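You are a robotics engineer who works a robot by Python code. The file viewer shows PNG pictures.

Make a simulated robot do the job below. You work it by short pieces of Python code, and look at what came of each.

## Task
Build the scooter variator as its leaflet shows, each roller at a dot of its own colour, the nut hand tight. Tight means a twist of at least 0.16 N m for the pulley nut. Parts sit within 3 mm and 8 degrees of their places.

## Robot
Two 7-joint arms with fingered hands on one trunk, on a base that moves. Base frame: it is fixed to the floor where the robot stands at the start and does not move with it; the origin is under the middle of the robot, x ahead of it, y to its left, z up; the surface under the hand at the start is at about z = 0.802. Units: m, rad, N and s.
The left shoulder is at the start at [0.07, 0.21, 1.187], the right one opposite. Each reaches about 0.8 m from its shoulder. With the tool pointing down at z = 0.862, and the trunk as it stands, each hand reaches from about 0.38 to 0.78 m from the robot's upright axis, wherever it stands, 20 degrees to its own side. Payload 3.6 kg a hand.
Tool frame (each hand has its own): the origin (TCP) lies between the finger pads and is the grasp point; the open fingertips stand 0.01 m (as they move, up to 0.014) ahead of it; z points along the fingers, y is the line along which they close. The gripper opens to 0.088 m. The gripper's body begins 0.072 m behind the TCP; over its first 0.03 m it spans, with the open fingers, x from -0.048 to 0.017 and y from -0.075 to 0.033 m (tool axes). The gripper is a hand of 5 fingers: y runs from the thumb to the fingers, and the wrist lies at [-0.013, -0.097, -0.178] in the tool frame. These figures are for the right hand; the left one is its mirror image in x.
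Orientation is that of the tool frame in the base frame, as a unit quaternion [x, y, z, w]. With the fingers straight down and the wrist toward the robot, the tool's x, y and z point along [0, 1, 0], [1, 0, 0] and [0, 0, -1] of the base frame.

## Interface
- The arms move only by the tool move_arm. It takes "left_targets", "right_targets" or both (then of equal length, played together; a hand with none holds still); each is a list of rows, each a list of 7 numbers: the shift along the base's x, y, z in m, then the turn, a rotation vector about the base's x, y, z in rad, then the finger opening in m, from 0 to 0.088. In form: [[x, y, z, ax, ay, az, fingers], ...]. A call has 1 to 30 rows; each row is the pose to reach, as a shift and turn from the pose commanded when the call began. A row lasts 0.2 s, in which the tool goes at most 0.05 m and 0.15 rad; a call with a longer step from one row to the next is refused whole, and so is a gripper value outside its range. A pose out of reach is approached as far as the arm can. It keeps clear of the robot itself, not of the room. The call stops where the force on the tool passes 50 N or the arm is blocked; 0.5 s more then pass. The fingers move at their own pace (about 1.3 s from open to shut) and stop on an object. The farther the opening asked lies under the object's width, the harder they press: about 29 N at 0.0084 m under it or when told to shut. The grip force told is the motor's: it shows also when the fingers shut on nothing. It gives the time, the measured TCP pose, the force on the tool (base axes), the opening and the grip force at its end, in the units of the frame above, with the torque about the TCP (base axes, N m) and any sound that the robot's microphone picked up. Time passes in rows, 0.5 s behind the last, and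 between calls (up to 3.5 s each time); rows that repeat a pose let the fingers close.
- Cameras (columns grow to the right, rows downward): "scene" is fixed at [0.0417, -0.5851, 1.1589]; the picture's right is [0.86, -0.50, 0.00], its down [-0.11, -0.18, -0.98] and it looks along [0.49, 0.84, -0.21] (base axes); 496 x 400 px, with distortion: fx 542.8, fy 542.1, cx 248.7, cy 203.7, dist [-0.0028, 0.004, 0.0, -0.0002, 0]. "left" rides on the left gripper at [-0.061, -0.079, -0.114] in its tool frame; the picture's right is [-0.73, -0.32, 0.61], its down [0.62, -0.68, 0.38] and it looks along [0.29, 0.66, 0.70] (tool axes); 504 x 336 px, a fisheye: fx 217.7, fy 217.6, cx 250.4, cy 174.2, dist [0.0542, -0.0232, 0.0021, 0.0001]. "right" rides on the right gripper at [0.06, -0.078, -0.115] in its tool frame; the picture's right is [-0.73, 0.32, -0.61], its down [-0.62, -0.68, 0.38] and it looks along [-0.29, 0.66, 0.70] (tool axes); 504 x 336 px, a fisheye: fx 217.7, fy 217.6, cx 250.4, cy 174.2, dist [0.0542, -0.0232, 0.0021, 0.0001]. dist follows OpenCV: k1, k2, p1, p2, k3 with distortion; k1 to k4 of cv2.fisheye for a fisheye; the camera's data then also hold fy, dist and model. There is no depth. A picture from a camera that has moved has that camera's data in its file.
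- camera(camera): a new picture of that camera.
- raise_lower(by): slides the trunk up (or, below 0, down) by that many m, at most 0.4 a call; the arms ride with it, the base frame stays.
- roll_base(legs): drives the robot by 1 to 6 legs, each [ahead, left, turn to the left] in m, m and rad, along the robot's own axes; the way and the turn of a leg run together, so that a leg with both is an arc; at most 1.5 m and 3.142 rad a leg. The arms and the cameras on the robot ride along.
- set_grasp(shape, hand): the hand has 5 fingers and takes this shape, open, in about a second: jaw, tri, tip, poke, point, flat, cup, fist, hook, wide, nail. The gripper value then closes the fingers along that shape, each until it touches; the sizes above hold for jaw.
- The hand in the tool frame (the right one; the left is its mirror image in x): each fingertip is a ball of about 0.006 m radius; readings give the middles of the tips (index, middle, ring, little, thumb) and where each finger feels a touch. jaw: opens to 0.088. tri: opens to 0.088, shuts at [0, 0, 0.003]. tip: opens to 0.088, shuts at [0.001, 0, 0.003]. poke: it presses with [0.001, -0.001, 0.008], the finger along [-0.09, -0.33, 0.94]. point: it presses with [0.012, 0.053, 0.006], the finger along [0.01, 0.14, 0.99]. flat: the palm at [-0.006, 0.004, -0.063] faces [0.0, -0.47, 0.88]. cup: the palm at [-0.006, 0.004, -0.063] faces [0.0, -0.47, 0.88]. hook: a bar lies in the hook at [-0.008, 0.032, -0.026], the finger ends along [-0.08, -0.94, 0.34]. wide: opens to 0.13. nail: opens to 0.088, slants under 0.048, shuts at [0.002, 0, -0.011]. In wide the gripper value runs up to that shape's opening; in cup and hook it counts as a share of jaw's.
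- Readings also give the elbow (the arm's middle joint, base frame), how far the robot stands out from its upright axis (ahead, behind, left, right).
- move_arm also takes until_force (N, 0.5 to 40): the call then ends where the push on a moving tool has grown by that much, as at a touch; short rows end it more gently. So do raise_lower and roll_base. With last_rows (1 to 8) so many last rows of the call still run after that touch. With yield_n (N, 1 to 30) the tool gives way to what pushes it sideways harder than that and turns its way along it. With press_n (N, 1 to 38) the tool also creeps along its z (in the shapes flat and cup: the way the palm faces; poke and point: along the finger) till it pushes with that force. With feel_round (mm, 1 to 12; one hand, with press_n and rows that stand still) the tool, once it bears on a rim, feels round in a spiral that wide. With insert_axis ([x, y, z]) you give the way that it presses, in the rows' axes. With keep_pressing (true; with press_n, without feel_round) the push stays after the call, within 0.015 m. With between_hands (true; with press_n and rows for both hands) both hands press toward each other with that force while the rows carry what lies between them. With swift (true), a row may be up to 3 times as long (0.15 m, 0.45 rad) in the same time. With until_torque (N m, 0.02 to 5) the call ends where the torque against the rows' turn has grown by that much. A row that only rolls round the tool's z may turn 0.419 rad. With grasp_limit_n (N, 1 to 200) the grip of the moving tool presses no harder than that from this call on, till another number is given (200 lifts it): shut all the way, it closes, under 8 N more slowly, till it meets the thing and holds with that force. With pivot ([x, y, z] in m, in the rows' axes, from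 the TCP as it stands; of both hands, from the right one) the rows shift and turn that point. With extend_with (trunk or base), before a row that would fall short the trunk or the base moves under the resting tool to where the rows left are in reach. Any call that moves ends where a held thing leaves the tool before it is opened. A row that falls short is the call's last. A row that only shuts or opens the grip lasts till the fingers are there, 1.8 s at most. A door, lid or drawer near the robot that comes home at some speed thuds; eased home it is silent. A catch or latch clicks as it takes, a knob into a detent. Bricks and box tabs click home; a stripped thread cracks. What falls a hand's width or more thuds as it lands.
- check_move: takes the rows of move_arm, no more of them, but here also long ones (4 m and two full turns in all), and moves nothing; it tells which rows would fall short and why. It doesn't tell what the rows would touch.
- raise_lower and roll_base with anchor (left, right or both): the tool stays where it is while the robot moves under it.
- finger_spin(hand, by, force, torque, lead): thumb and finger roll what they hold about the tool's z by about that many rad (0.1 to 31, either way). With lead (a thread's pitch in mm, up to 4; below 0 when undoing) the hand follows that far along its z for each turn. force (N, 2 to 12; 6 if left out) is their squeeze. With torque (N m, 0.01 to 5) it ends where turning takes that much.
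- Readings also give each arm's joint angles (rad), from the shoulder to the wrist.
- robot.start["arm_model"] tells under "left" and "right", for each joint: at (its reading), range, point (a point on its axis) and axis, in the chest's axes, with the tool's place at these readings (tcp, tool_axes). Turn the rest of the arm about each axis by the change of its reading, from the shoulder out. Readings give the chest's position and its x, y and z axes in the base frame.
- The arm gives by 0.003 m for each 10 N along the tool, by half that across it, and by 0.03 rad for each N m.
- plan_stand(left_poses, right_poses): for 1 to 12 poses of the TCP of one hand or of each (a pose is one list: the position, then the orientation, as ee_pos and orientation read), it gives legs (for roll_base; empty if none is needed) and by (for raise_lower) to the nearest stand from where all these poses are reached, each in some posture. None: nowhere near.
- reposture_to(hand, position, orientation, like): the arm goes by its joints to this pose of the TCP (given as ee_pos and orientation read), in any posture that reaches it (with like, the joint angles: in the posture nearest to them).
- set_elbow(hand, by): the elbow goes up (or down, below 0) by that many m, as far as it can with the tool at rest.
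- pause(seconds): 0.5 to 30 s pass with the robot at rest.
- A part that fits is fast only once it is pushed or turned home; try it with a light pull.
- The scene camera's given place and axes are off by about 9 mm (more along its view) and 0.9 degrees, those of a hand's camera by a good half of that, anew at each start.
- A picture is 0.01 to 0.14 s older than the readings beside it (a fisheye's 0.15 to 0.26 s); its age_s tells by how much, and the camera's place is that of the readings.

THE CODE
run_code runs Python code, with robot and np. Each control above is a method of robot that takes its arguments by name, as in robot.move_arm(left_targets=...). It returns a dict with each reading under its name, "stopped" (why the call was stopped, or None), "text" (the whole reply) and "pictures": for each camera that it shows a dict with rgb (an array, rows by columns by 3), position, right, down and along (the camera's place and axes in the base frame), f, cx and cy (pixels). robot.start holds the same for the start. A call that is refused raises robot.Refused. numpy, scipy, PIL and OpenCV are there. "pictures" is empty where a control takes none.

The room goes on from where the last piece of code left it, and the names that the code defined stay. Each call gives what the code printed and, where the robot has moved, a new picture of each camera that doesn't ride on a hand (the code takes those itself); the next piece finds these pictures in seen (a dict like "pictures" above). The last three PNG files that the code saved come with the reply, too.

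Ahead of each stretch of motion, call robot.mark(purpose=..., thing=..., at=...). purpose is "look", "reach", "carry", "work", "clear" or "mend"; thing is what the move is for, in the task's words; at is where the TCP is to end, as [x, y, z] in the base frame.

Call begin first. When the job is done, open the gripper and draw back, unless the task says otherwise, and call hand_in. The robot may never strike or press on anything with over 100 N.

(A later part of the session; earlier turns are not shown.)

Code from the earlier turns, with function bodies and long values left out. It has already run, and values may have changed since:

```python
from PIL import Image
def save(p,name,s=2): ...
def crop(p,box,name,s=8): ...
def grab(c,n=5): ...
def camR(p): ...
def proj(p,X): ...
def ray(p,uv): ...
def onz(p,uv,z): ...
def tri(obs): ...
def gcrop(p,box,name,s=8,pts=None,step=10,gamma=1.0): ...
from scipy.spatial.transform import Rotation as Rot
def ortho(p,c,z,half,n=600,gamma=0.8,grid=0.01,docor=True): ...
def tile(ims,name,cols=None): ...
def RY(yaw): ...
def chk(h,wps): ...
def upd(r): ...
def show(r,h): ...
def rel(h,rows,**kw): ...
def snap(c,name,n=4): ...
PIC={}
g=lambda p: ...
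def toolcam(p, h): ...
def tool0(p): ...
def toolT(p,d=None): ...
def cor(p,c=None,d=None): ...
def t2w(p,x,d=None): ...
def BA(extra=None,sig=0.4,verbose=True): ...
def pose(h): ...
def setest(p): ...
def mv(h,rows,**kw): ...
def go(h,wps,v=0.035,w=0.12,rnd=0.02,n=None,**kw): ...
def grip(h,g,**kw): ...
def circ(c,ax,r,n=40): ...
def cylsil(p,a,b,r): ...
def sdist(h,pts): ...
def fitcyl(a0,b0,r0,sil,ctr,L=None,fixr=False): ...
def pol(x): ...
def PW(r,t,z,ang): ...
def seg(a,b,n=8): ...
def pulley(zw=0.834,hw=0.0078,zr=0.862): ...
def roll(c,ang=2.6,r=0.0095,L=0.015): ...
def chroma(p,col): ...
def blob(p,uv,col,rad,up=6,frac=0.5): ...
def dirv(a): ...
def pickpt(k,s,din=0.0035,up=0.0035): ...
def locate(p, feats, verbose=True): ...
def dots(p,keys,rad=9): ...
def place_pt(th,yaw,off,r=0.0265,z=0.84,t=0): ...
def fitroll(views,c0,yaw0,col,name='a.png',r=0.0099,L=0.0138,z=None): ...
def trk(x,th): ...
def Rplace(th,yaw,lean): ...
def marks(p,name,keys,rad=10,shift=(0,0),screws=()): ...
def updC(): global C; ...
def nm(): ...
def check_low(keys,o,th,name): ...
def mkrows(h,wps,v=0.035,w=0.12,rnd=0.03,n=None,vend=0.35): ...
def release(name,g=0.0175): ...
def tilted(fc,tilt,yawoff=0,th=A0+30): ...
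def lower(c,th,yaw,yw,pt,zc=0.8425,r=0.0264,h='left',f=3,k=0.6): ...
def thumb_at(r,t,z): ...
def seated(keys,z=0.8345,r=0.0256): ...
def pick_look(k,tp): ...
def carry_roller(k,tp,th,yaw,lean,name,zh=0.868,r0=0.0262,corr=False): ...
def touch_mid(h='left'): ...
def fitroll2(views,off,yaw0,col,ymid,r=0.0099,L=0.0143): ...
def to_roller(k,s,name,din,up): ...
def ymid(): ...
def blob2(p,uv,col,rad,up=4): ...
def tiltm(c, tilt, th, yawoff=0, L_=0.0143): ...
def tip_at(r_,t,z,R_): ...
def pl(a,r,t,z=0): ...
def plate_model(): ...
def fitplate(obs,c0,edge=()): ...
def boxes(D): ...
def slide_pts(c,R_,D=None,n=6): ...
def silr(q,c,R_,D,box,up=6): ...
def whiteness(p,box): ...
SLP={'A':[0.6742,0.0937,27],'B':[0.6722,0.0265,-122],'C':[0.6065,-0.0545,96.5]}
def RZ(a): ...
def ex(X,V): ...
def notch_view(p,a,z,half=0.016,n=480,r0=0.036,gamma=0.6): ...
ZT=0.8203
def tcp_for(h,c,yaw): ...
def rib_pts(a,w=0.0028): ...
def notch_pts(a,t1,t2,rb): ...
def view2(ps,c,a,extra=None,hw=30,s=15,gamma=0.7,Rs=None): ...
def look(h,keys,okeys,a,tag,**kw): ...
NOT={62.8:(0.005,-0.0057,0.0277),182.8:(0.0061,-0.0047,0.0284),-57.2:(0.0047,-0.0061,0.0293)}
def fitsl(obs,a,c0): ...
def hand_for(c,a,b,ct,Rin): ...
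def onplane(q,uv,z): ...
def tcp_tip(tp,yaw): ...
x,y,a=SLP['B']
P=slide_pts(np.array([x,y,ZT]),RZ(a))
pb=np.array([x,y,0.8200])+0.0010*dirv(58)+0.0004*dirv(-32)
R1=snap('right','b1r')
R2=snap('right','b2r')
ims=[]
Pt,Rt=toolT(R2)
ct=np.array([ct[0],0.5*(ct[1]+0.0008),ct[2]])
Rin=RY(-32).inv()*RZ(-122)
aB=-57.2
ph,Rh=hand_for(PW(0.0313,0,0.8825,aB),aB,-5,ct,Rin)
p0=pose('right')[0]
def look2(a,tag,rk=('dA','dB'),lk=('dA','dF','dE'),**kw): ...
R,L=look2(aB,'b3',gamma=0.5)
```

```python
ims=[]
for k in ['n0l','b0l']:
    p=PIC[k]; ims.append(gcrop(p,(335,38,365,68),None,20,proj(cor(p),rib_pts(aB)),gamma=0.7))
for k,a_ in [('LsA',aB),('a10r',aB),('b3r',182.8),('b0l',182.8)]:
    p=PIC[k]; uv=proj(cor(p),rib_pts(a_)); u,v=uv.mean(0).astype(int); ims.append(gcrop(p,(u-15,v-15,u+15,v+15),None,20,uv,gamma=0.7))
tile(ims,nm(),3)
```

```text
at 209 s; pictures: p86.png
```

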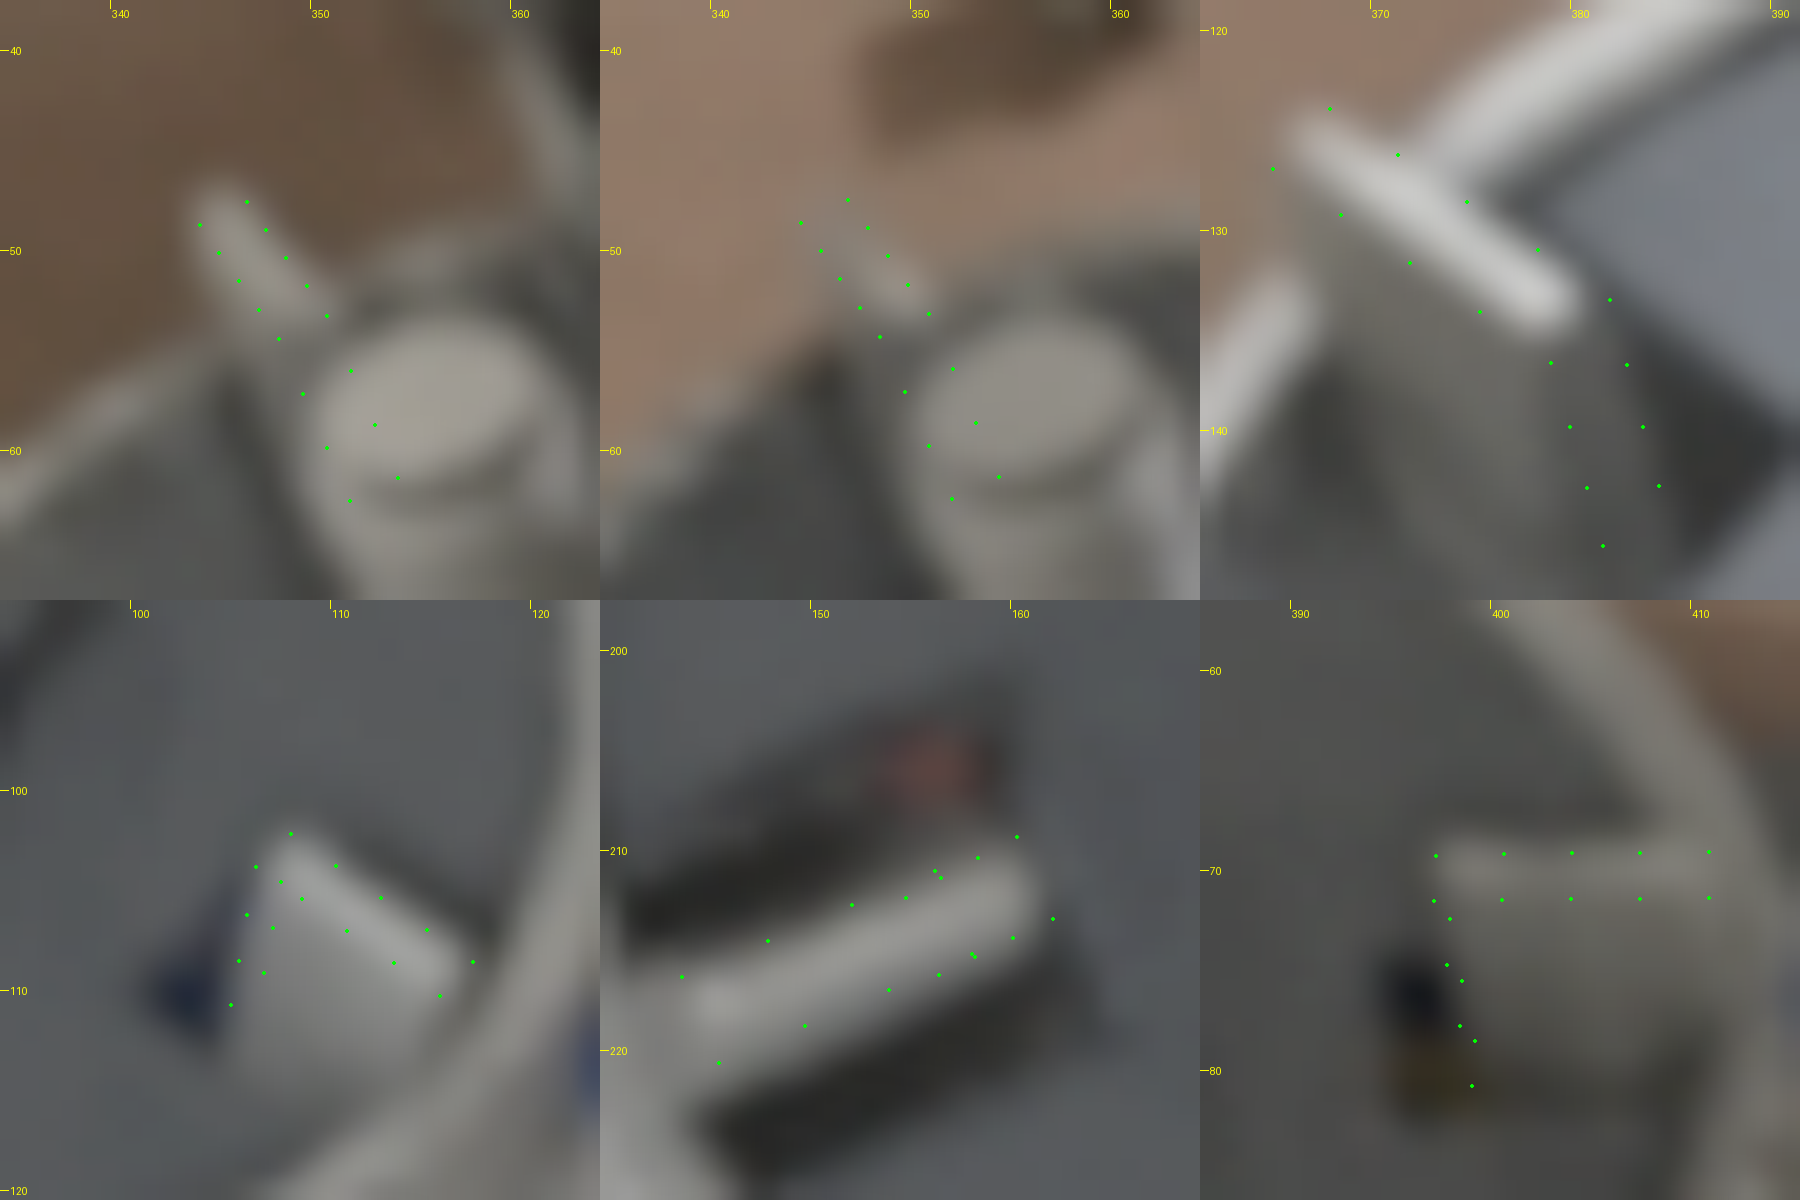

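```python
setest(R)
def slrows(h,a,lst,t=0.0):
    p0,R0_=pose(h); rows=[]
    for rr,zz,b in lst:
        ph,Rh=hand_for(PW(rr/1000,t,zz/1000,a),a,b,ct,Rin); rows.append(np.r_[ph-p0,(Rh*R0_.inv()).as_rotvec(),0])
    return rows
r=mv('right',slrows('right',aB,[(31.5,881,-5),(31.5,878,-5),(31.6,875,-5),(32.2,872,-5),(32.8,869.5,-5),(32.8,869,-5)],0.0002),until_force=3)
R,L=look2(aB,'b4',gamma=0.5)
```

```text
right t 210.5 stop None pos [0.5837 0.0557 0.8694] yaw 32.6 z [ 0.0464 -0.0733 -0.9962] F [-1.3, -1.3, 1.7] T [0.0, 0.02, 0.0] gap 0.0146 grip 12.1
    right_fingertips: [[0.0007, 0.0114, 0.0022], [-0.0067, -0.002, -0.0489], [-0.0211, -0.004, -0.0549], [-0.032, -0.005, -0.0587], [-0.0001, -0.0103, 0.002]]
    right_touch: [[0.0005, 0.0089, 0.0016], -, -, -, [-0.0003, -0.0071, 0.0019]]
    right joints allow a turn about the tool's z of: [1.396, -1.396]
locate d [ 0.0004  0.0002 -0.0001 -0.     -0.0001  0.0001] res [-0.1  0.1  0.1 -0.1] tcp [0.5842 0.0561 0.8698]
locate d [ 0.0008  0.0004 -0.0001  0.0002 -0.0002  0.0006] res [-0.1 -0.   0.   0.1 -0.   0. ] tcp [0.5938 0.2354 0.8785]
slide [ 33.3   0.8 869.5] [-0.  -5.  -0.2]
at 211 s; pictures: scene, p87.png
```

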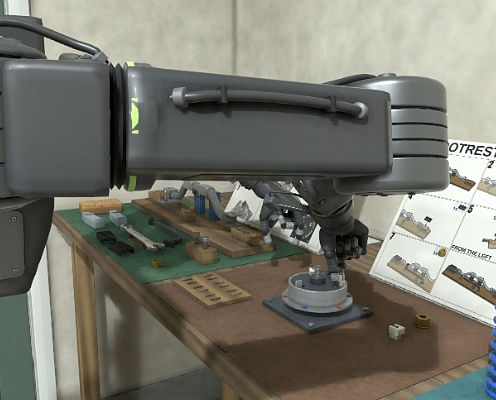

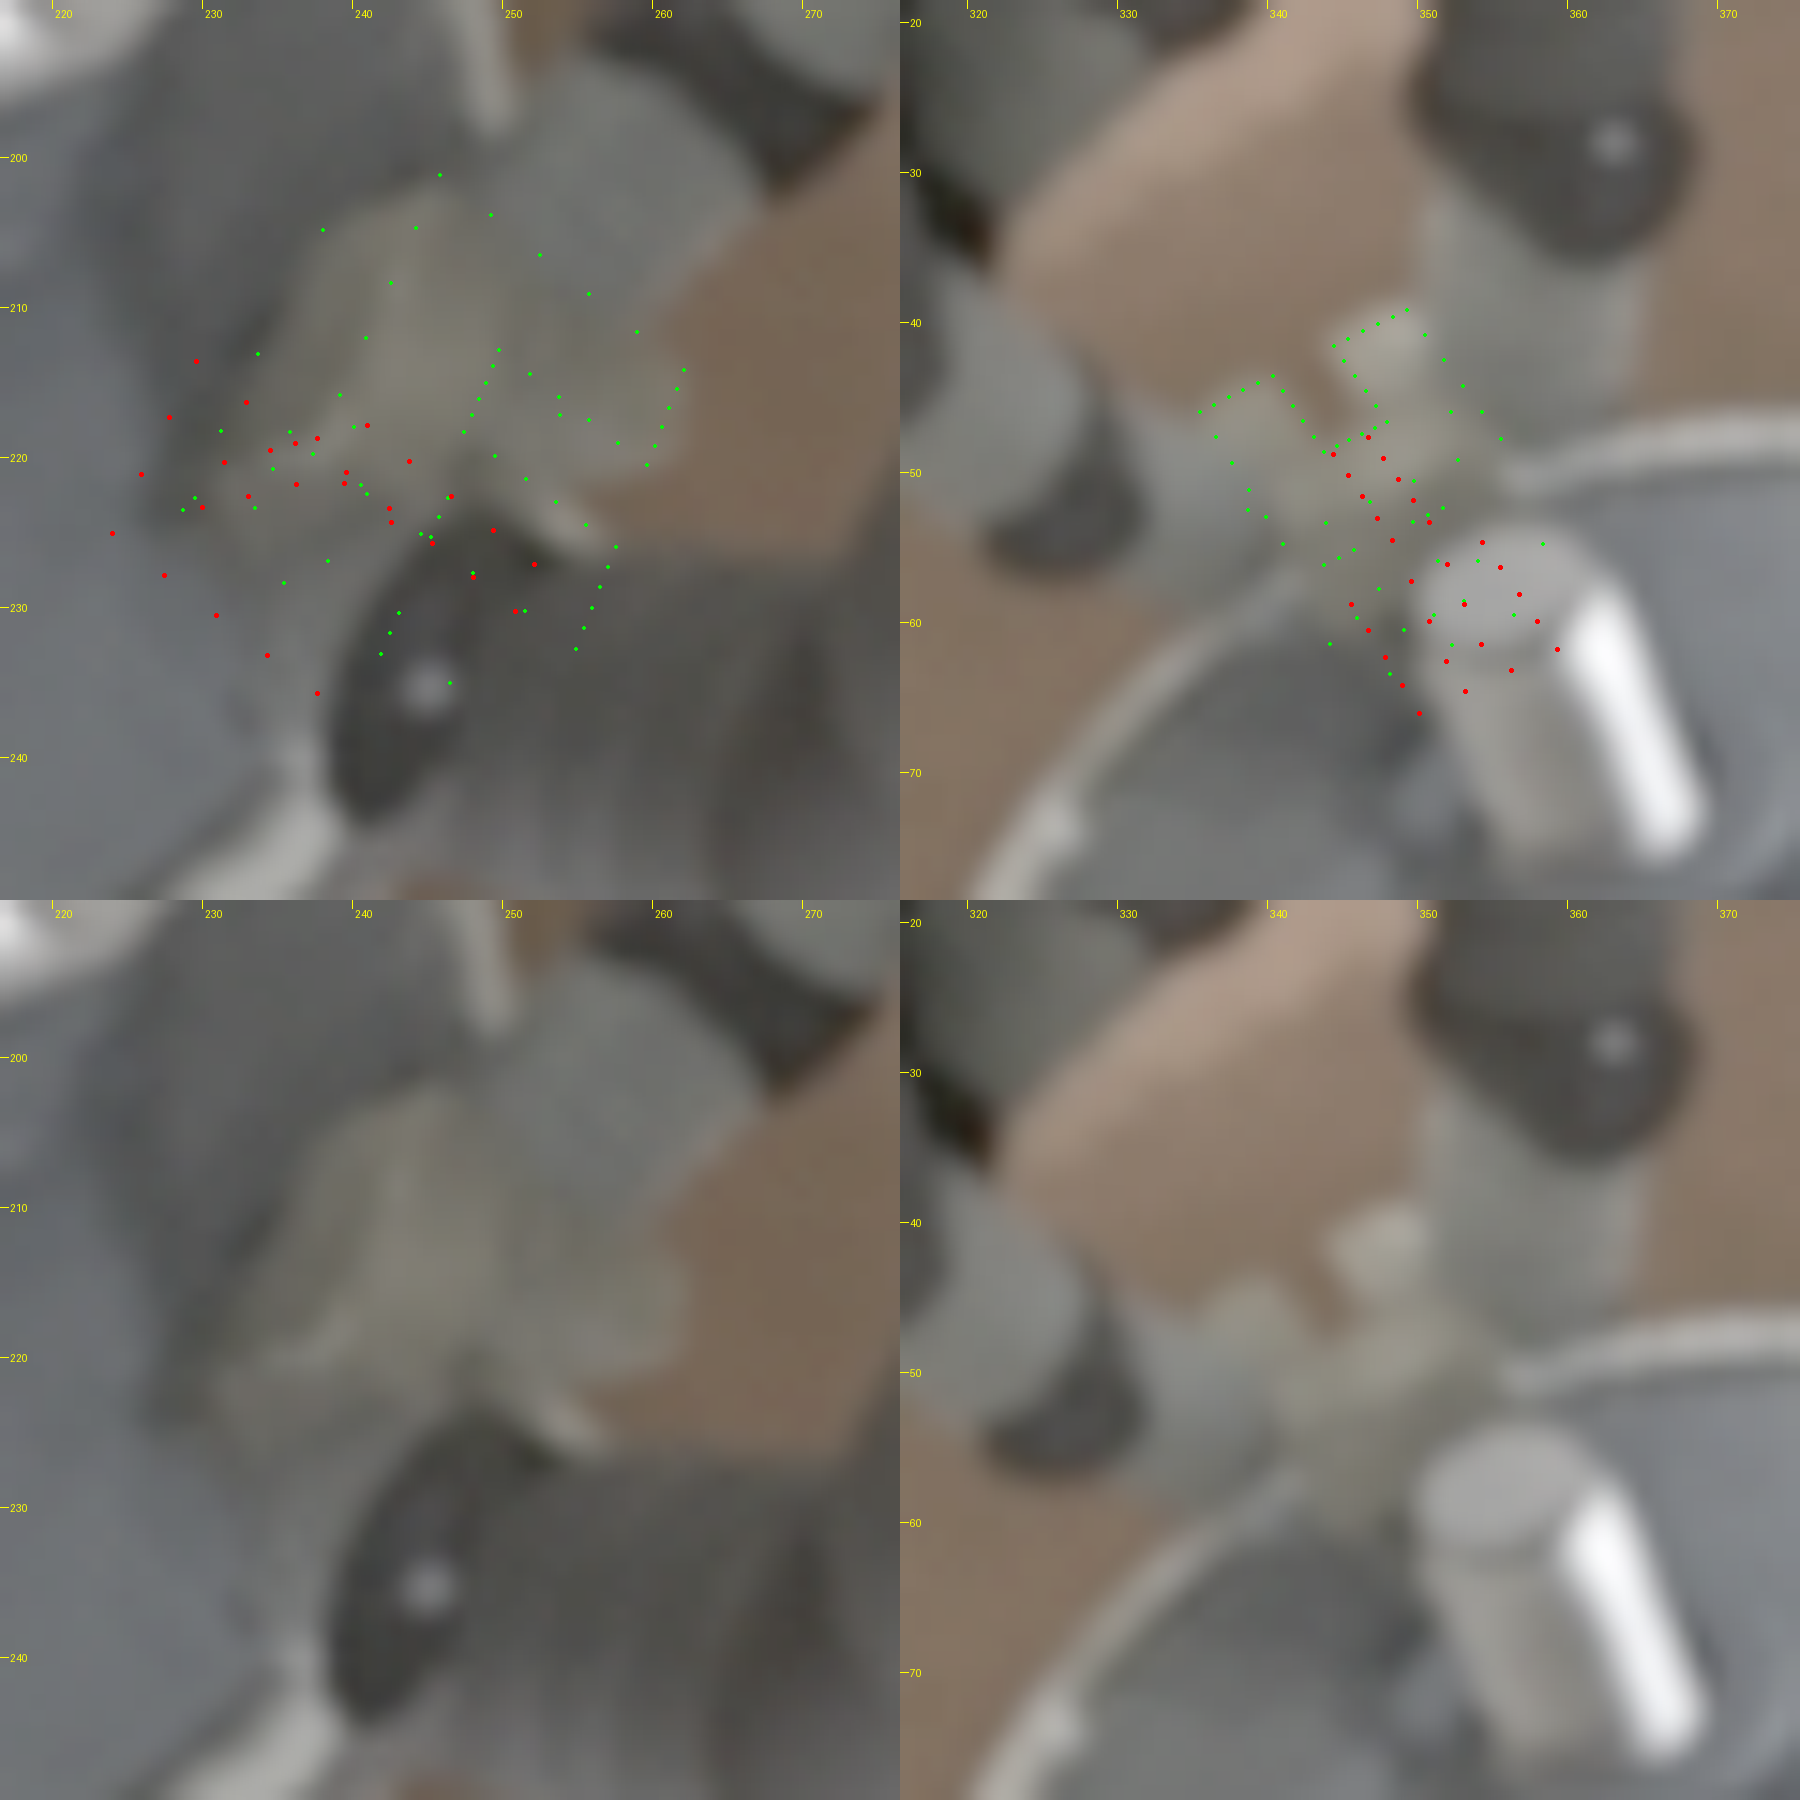

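```python
setest(R)
robot.mark(purpose='work',thing='slide piece',at=list(hand_for(PW(0.034,0,0.859,aB),aB,0,ct,Rin)[0]))
r=mv('right',slrows('right',aB,[(33.2,868.5,-5),(33.2,866.5,-5),(33.2,864.5,-5),(33.4,862.8,-4),(33.8,861,-2),(34.0,859.5,-0.5),(34.0,859.0,0)],-0.0001),until_force=4)
R,L=look2(aB,'b5',gamma=0.5)
```

```text
right t 212.6 stop None pos [0.5844 0.0557 0.8581] yaw 32.5 z [-0.0035  0.0019 -1.    ] F [0.2, -1.1, 0.6] T [-0.02, 0.03, 0.02] gap 0.0145 grip 12.1
    right_fingertips: [[0.0007, 0.0114, 0.0022], [-0.0067, -0.002, -0.0489], [-0.0211, -0.004, -0.0549], [-0.032, -0.005, -0.0587], [-0.0001, -0.0103, 0.002]]
    right_touch: [[-0.0002, 0.0088, 0.003], -, -, -, [0.0009, -0.0083, 0.0027]]
    right joints allow a turn about the tool's z of: [1.571, -1.396]
locate d [ 0.0005 -0.0002 -0.0002 -0.0002 -0.0002  0.0004] res [-0.1  0.2  0.1 -0.2] tcp [0.5844 0.0552 0.8587]
locate d [ 0.0004  0.0005  0.      0.0001 -0.0002  0.0004] res [-0.  -0.   0.1  0.1 -0.2  0. ] tcp [0.5937 0.2354 0.8784]
slide [ 34.1   0.5 858.4] [-0.   0.2 -0.2]
at 213 s; pictures: scene, p88.png
```

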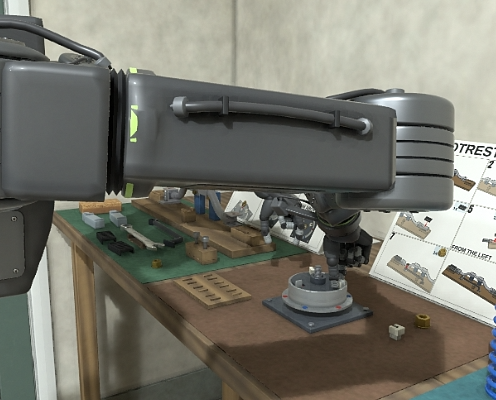

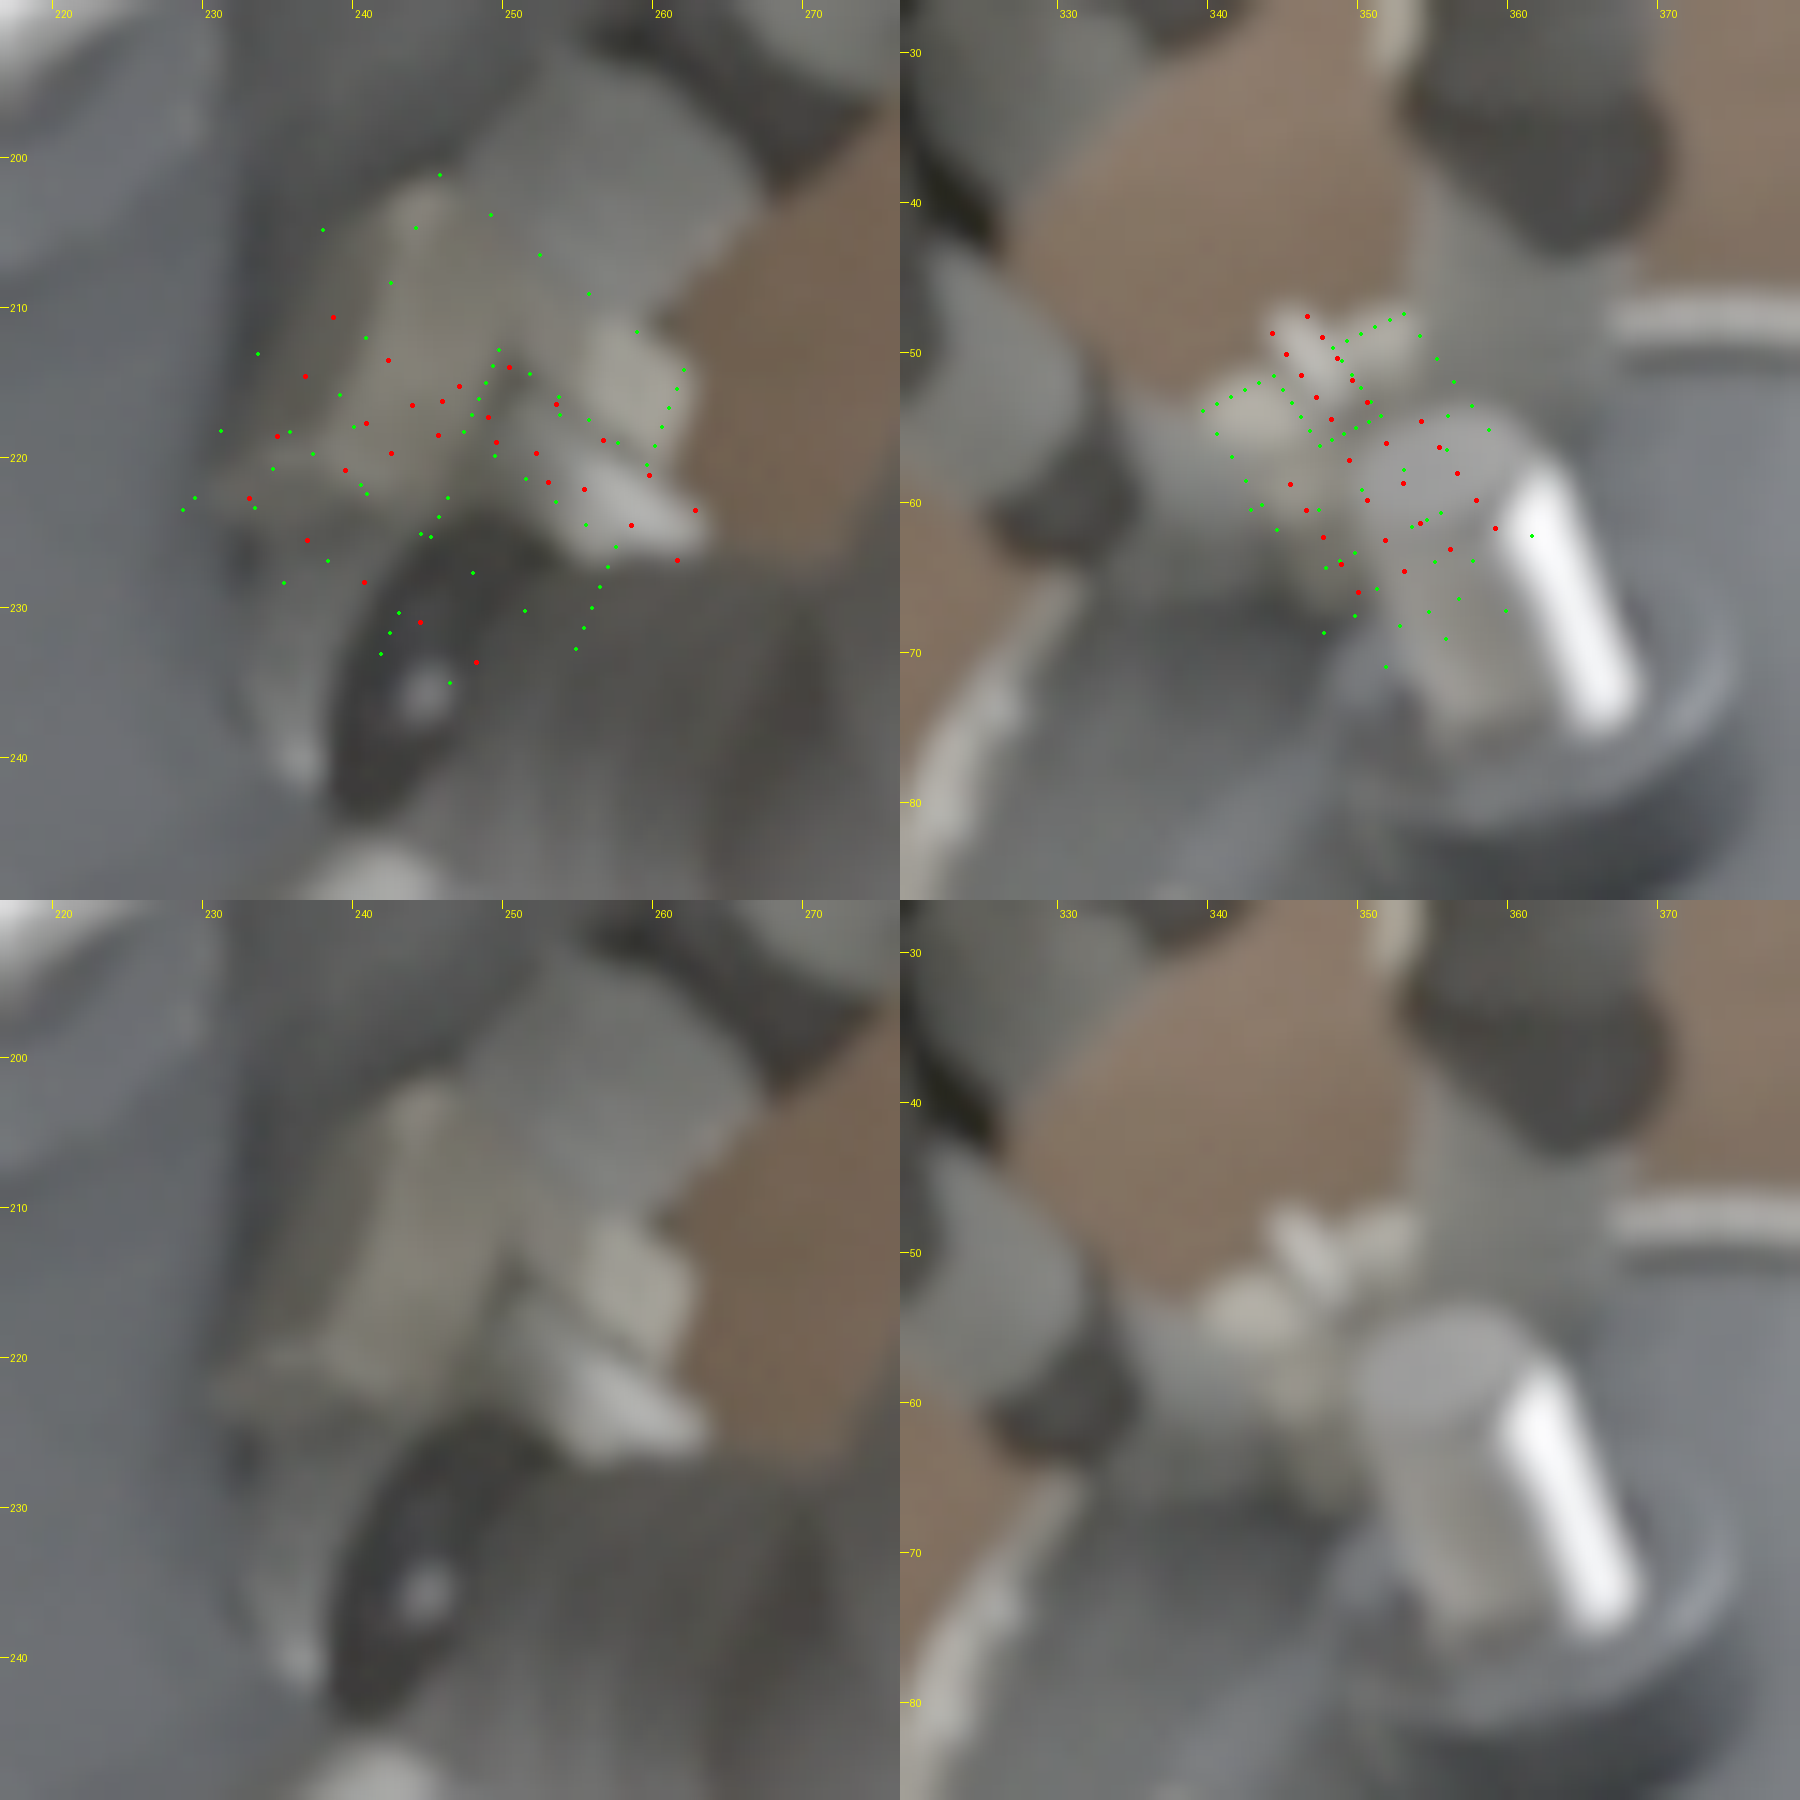

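```python
setest(R); p0=pose('right')[0]
robot.mark(purpose='clear',thing='slide piece',at=list(p0+[0,0,0.03]))
r=mv('right',[[0,0,0.0,0,0,0,0.0225]])
Rb=snap('right','b6r')
x,y,a=SLP['C']; pc=np.array([x,y,0.8200])-0.0008*dirv(96.5)
robot.mark(purpose='reach',thing='slide piece',at=list(pc))
r=go('right',[(p0+[0,0,0.008],32.8,0.0225),(p0+[0.002,-0.004,0.026],31,0.026),(pc+[0,0.015,0.055],10,0.036),(pc+[0,0,0.022],6.5,0.036)],v=0.025,rnd=0.008)
L=snap('left','c0l'); R=snap('right','c0r')
tile([Image.fromarray(p['rgb']).resize((1000,667),Image.BICUBIC) for p in (L,R)],nm())
```

```text
meas-cmd mm [0.  0.3 0.2] rot [-0.0003 -0.0019 -0.0005]
right t 213.8 stop None pos [0.5844 0.0553 0.8587] yaw 32.6 z [-0.0021  0.0029 -1.    ] F [0.4, -1.0, -0.7] T [0.0, -0.04, 0.01] gap 0.0212 grip 0.1
    left_mean force: [-0.03, 0.08, 0.15]
    right_mean force: [-0.78, -0.04, 0.9]
    right_fingertips: [[-0.0002, 0.0147, 0.0026], [-0.0067, -0.002, -0.0489], [-0.0214, -0.005, -0.0549], [-0.032, -0.005, -0.0587], [-0.0001, -0.0149, 0.0027]]
    right_touch: [[0.0033, 0.0167, 0.0106], -, -, -, [0.0025, -0.0186, 0.0099]]
    right joints allow a turn about the tool's z of: [1.571, -1.396]
   meas-cmd mm [-1.3 -0.8 -0.2] rot [-0.0017  0.0042  0.0026]
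right t 216.0 stop None pos [ 0.6062 -0.0555  0.8419] yaw 6.5 z [-0.0012 -0.0005 -1.    ] F [0.7, 0.6, 0.2] T [0.02, -0.02, 0.02] gap 0.0368 grip 0.0
    right_fingertips: [[-0.0008, 0.0235, 0.0033], [-0.0066, -0.0028, -0.04], [-0.0205, -0.006, -0.0463], [-0.0316, -0.0074, -0.0522], [0.0005, -0.0247, 0.0027]]
    right joints allow a turn about the tool's z of: [1.396, -1.745]
at 216 s; pictures: scene, p89.png
```

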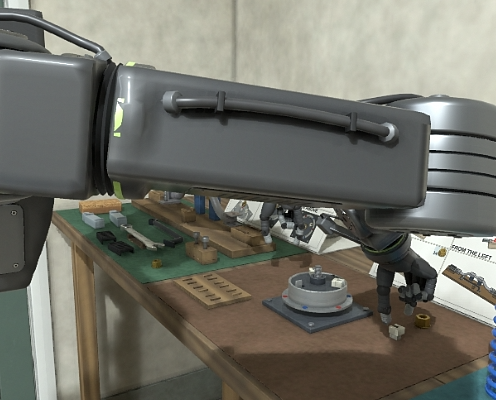

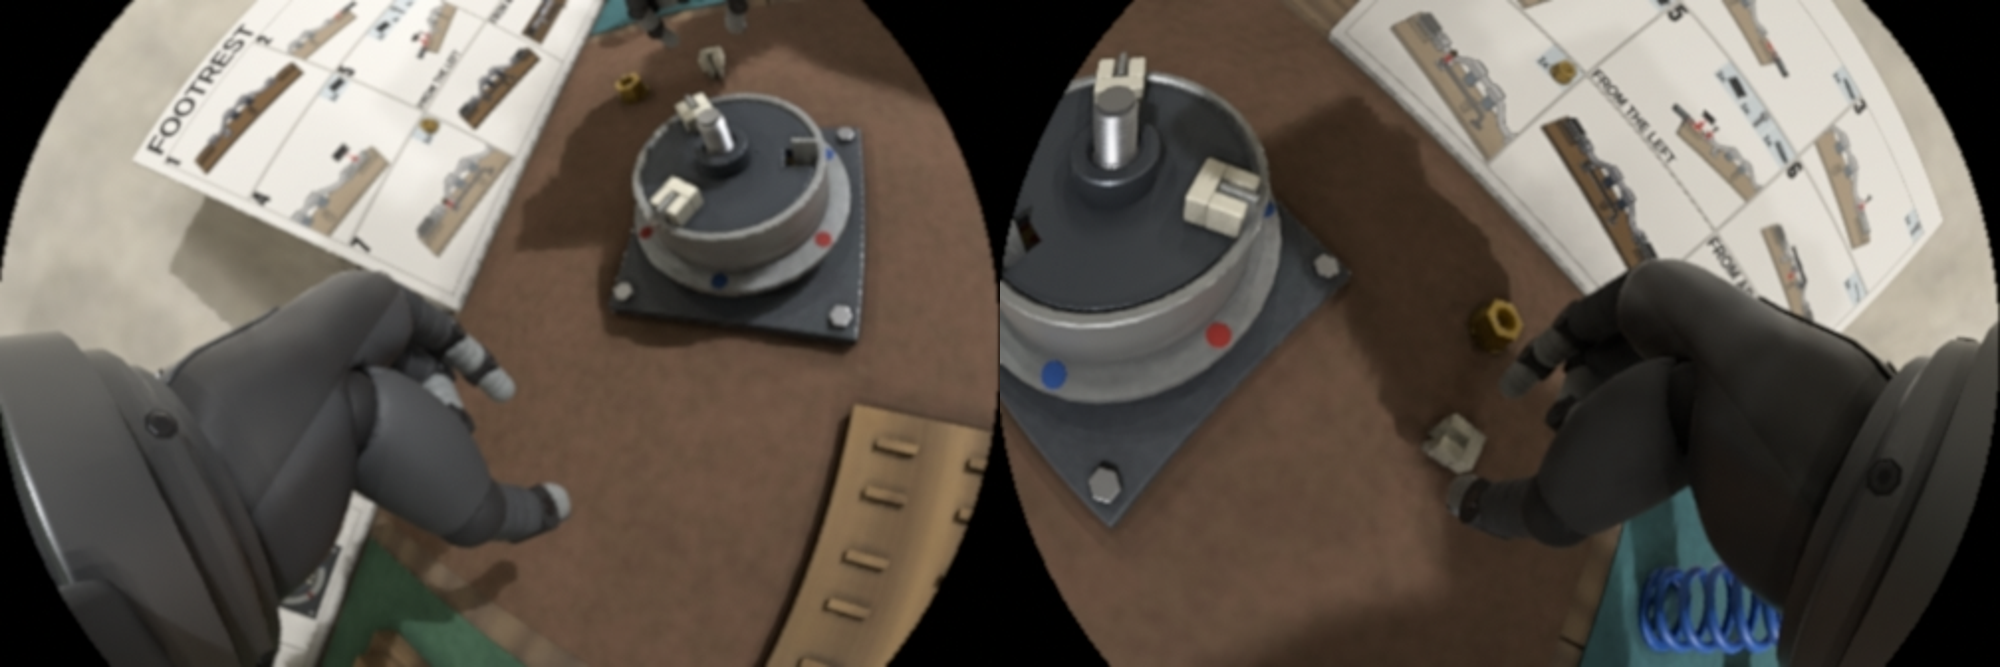

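```python
locate(R,dots(R,['dB','dC'])); locate(L,dots(L,['dA','dF','dE']))
P=slide_pts(np.array([x,y,ZT]),RZ(a))
ims=[]
for p,PP in ((R,P),(R,slide_pts(PW(0.034,0,0.8587,aB),RZ(aB))),(R,slide_pts(PW(0.034,0,0.8587,62.8),RZ(62.8))),(L,P)):
    uv=proj(cor(p),PP); u,v=uv.mean(0).astype(int); ims.append(gcrop(p,(u-27,v-27,u+27,v+27),None,11,uv,gamma=0.7))
ims+=[notch_view(p,182.8,0.8492,n=594) for p in (R,L)]
tile(ims,nm(),3)
```

```text
locate d [-0.      0.0005 -0.0003 -0.0003 -0.0004  0.0006] res [ 0.2  0.2 -0.2 -0.3] tcp [ 0.6051 -0.0557  0.8424]
locate d [ 0.0008 -0.0003  0.0001 -0.0001 -0.0001  0.0007] res [-0.2 -0.1  0.  -0.   0.1  0. ] tcp [0.5944 0.2354 0.8789]
at 216 s; pictures: p90.png
```

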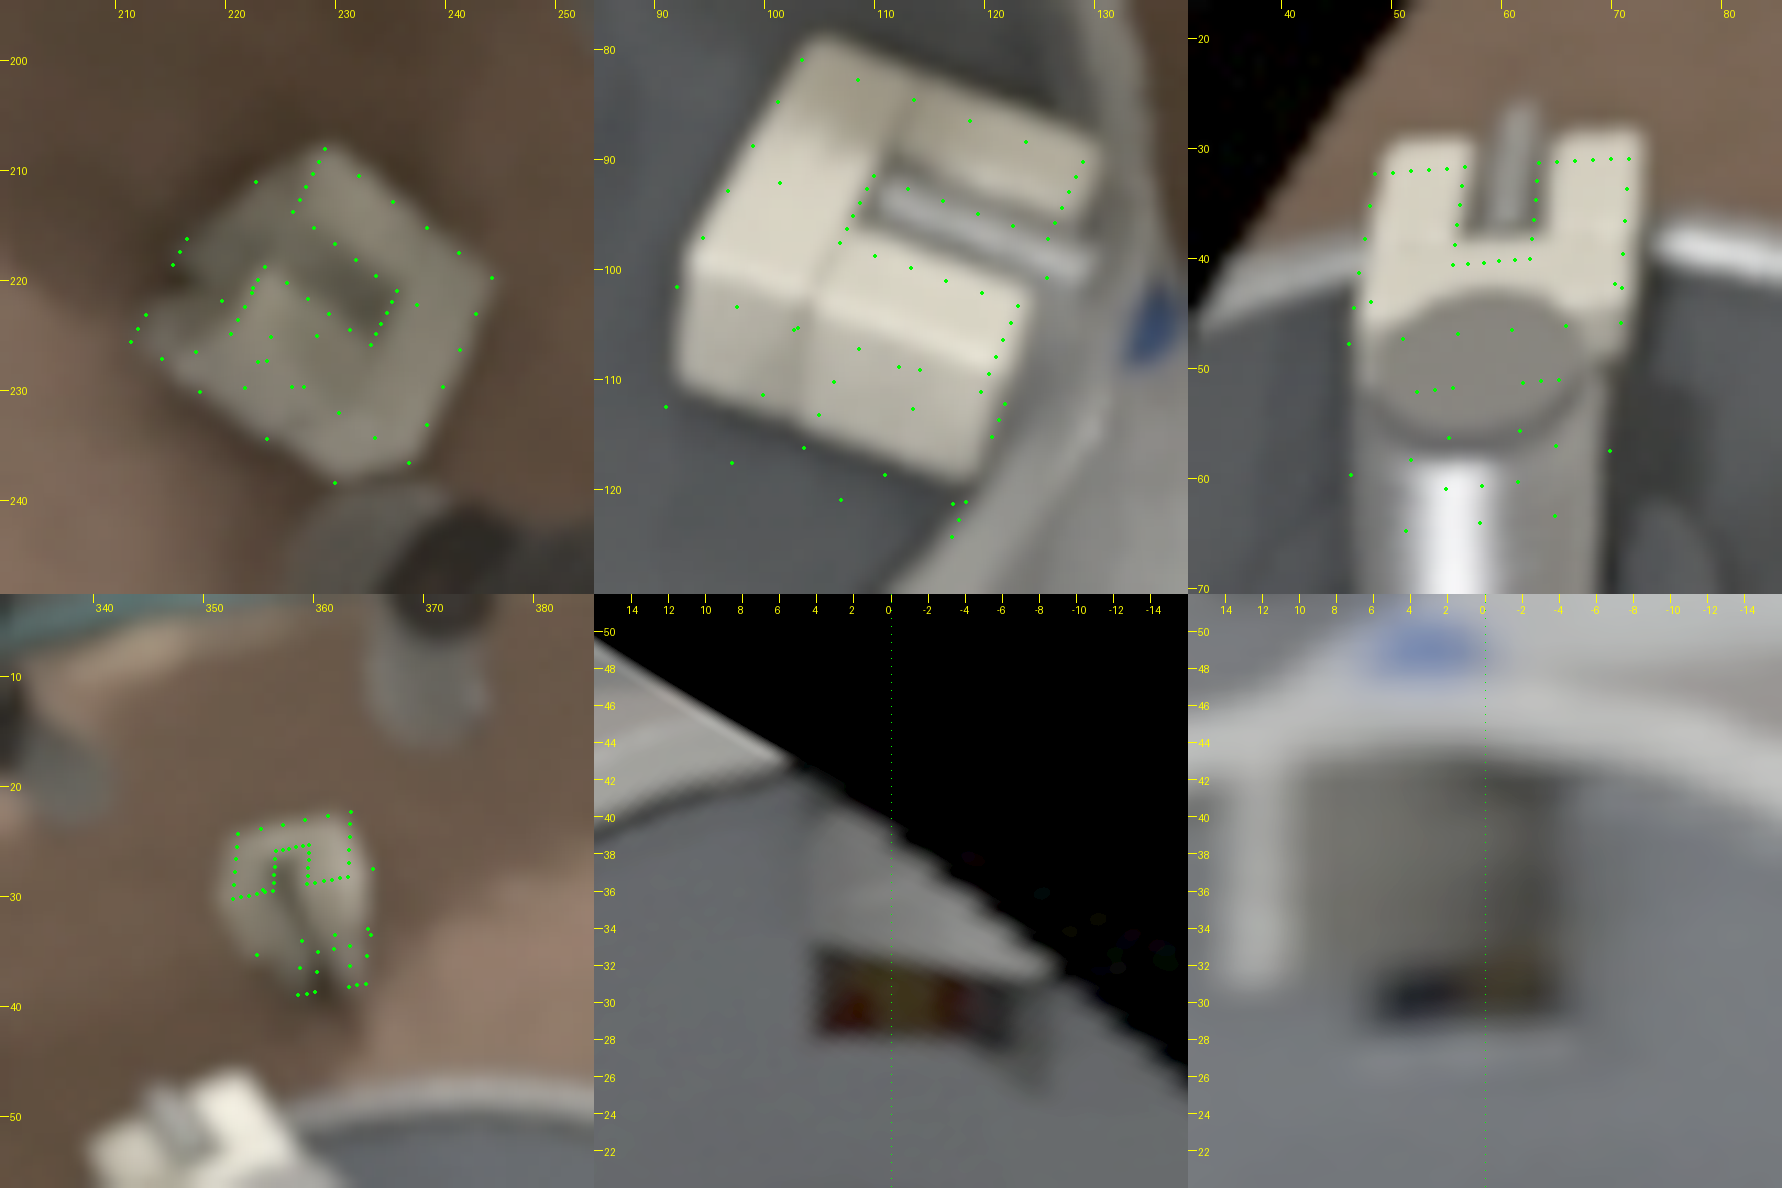

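```python
setest(R)
pc=np.array([x,y,0.8200])-0.0008*dirv(96.5)-0.0003*dirv(6.5)
r=go('right',[(pc+[0,0,0.008],6.5,0.029),(pc,6.5,0.027)],v=0.008)
R1=snap('right','c1r'); locate(R1,dots(R1,['dB','dC']))
r=mv('right',[[0,0,0,0,0,0,0.0],[0,0,0,0,0,0,0.0]],grasp_limit_n=12)
R2=snap('right','c2r'); locate(R2,dots(R2,['dB','dC']))
ims=[]
for p in (R1,R2):
    uv=proj(cor(p),P); u,v=uv.mean(0).astype(int); ims.append(gcrop(p,(u-30,v-30,u+30,v+30),None,15,uv,gamma=0.6))
tile(ims,nm())
```

```text
meas-cmd mm [ 1.7  0.9 -1.3] rot [-0.0056 -0.0003  0.0026]
right t 217.6 stop None pos [ 0.6068 -0.0551  0.8196] yaw 6.5 z [ 0.0001 -0.0017 -1.    ] F [0.3, 0.1, -0.3] T [0.03, -0.03, 0.01] gap 0.0262 grip 0.0
    right_fingertips: [[-0.0004, 0.0197, 0.0038], [-0.0068, -0.0032, -0.039], [-0.0206, -0.0059, -0.0466], [-0.0315, -0.0069, -0.0505], [-0.0007, -0.0202, 0.0029]]
    right joints allow a turn about the tool's z of: [1.396, -0.524]
locate d [ 0.0002 -0.0002 -0.0002 -0.0001 -0.0001  0.0002] res [ 0.1  0.1 -0.  -0.1] tcp [ 0.6076 -0.055   0.8189]
   meas-cmd mm [ 1.   0.9 -0.7] rot [-0.004  -0.0002  0.0018]
right t 219.5 stop None pos [ 0.6071 -0.0548  0.8194] yaw 6.6 z [ 0.0002 -0.0029 -1.    ] F [0.7, -0.9, -0.4] T [0.01, 0.01, 0.0] gap 0.014 grip 12.2
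    left_mean force: [0.07, -0.13, -0.18]
    right_mean force: [0.1, 0.16, 0.05]
    right_fingertips: [[0.0017, 0.0093, 0.0032], [-0.007, -0.003, -0.046], [-0.0207, -0.0059, -0.052], [-0.0295, -0.0075, -0.0573], [0.0004, -0.0127, 0.0014]]
    right_touch: [[0.0016, 0.0074, 0.0026], -, -, -, [-0.0001, -0.0095, 0.0015]]
    right joints allow a turn about the tool's z of: [1.396, -0.524]
locate d [ 0.0001 -0.0001 -0.0001 -0.0001 -0.0001  0.0001] res [ 0.  0. -0. -0.] tcp [ 0.6074 -0.0547  0.8193]
at 219 s; pictures: scene, p91.png
```

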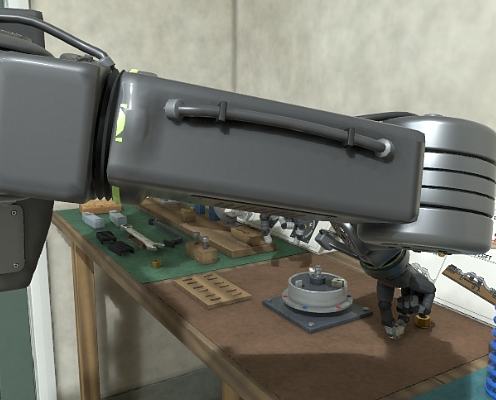

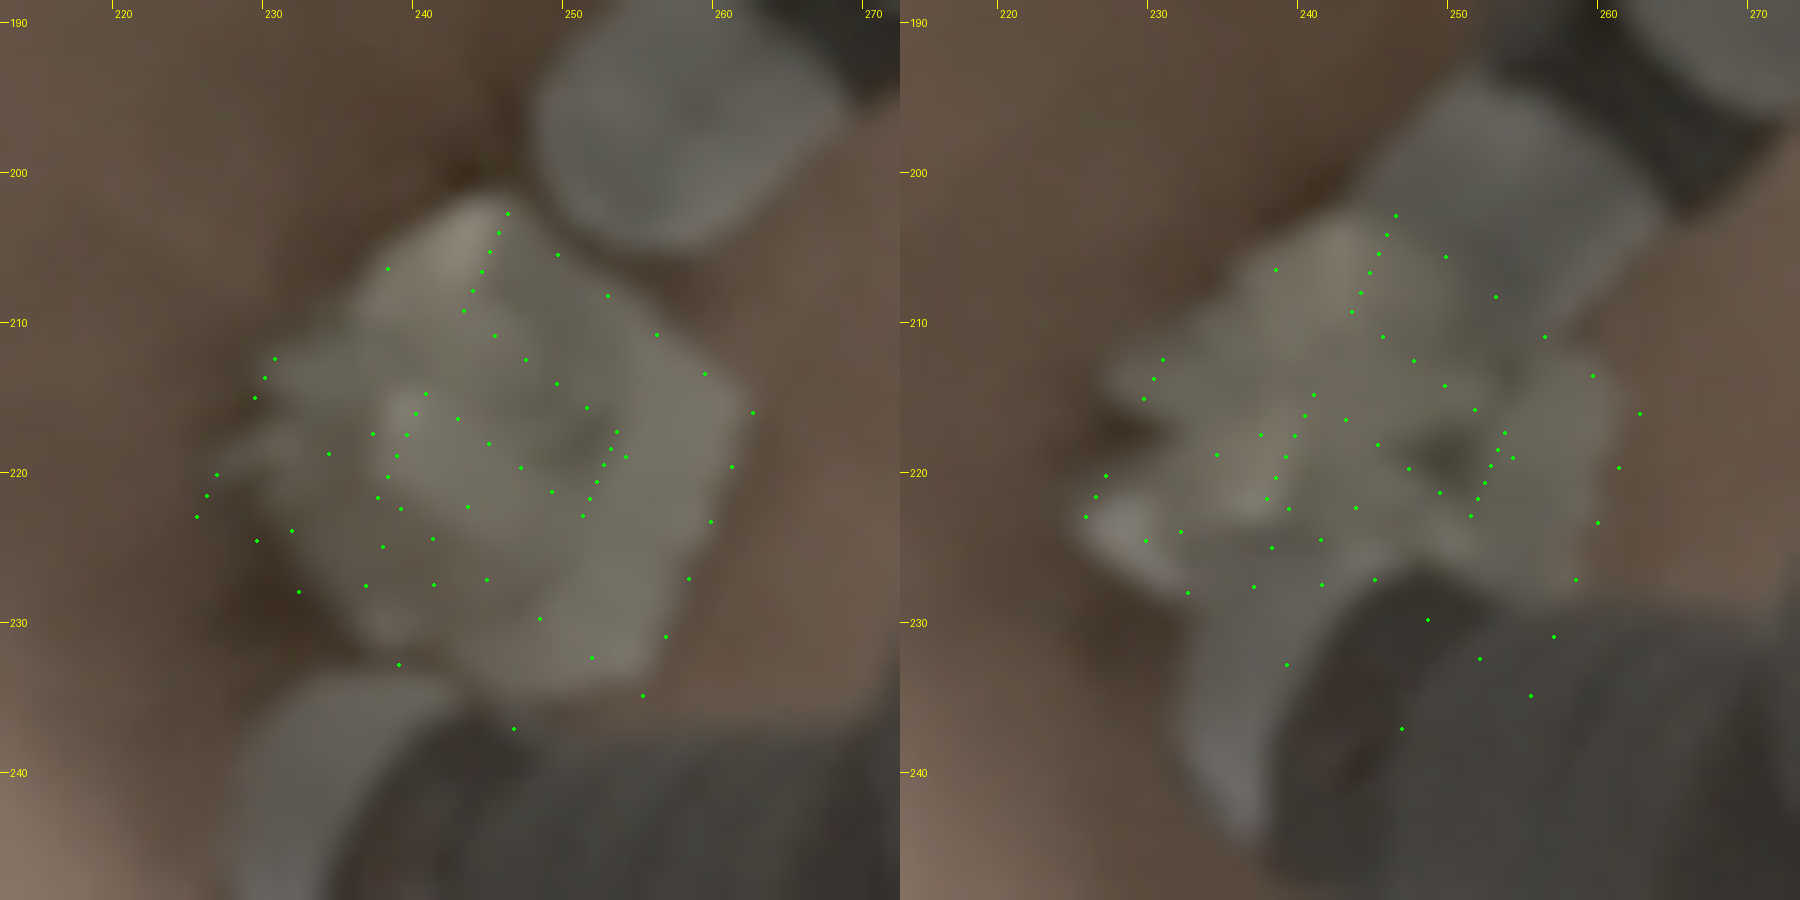

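```python
Pt,Rt=toolT(R2); ct=Rt.T@(np.array([x,y,ZT])-Pt); print(ct)
ct=ct+np.array([0.0011,0,0]); ct[1]=-0.0010; Rin=RY(6.5).inv()*RZ(96.5+1.0)
aC=182.8
ph,Rh=hand_for(PW(0.0315,0,0.8835,aC),aC,-5,ct,Rin); print(ph)
setest(R2); p0=pose('right')[0]
robot.mark(purpose='carry',thing='slide piece',at=list(hand_for(PW(0.034,0,0.860,aC),aC,0,ct,Rin)[0]))
r=go('right',[(p0+[0,0,0.025],6.5,0),(np.r_[0.575,-0.02,0.888],35,0),(ph+[-0.002,-0.02,0.007],RZ(-10)*Rh,0),(ph,Rh,0)],v=0.022)
L=snap('left','c3l'); R=snap('right','c3r')
tile([Image.fromarray(p['rgb']).resize((1000,667),Image.BICUBIC) for p in (L,R)],nm())
```

```text
[ 0.0003 -0.0008 -0.001 ]
[0.5357 0.0842 0.8823]
   meas-cmd mm [0.8 1.2 0.6] rot [ 0.0025  0.0068 -0.0075]
right t 223.3 stop None pos [0.5359 0.0845 0.8825] yaw 91.7 z [-0.0891 -0.0033 -0.996 ] F [-0.3, 0.5, -0.8] T [0.02, 0.0, 0.0] gap 0.0132 grip 11.8
    right_fingertips: [[0.001, 0.0099, 0.0029], [-0.0069, -0.0026, -0.0492], [-0.0208, -0.0045, -0.0546], [-0.0314, -0.0052, -0.0604], [0.002, -0.0117, 0.0022]]
    right_touch: [[0.0016, 0.0068, 0.003], -, -, -, [0.0025, -0.0089, 0.0017]]
    right joints allow a turn about the tool's z of: [2.443, -0.524]
at 223 s; pictures: scene, p92.png
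```

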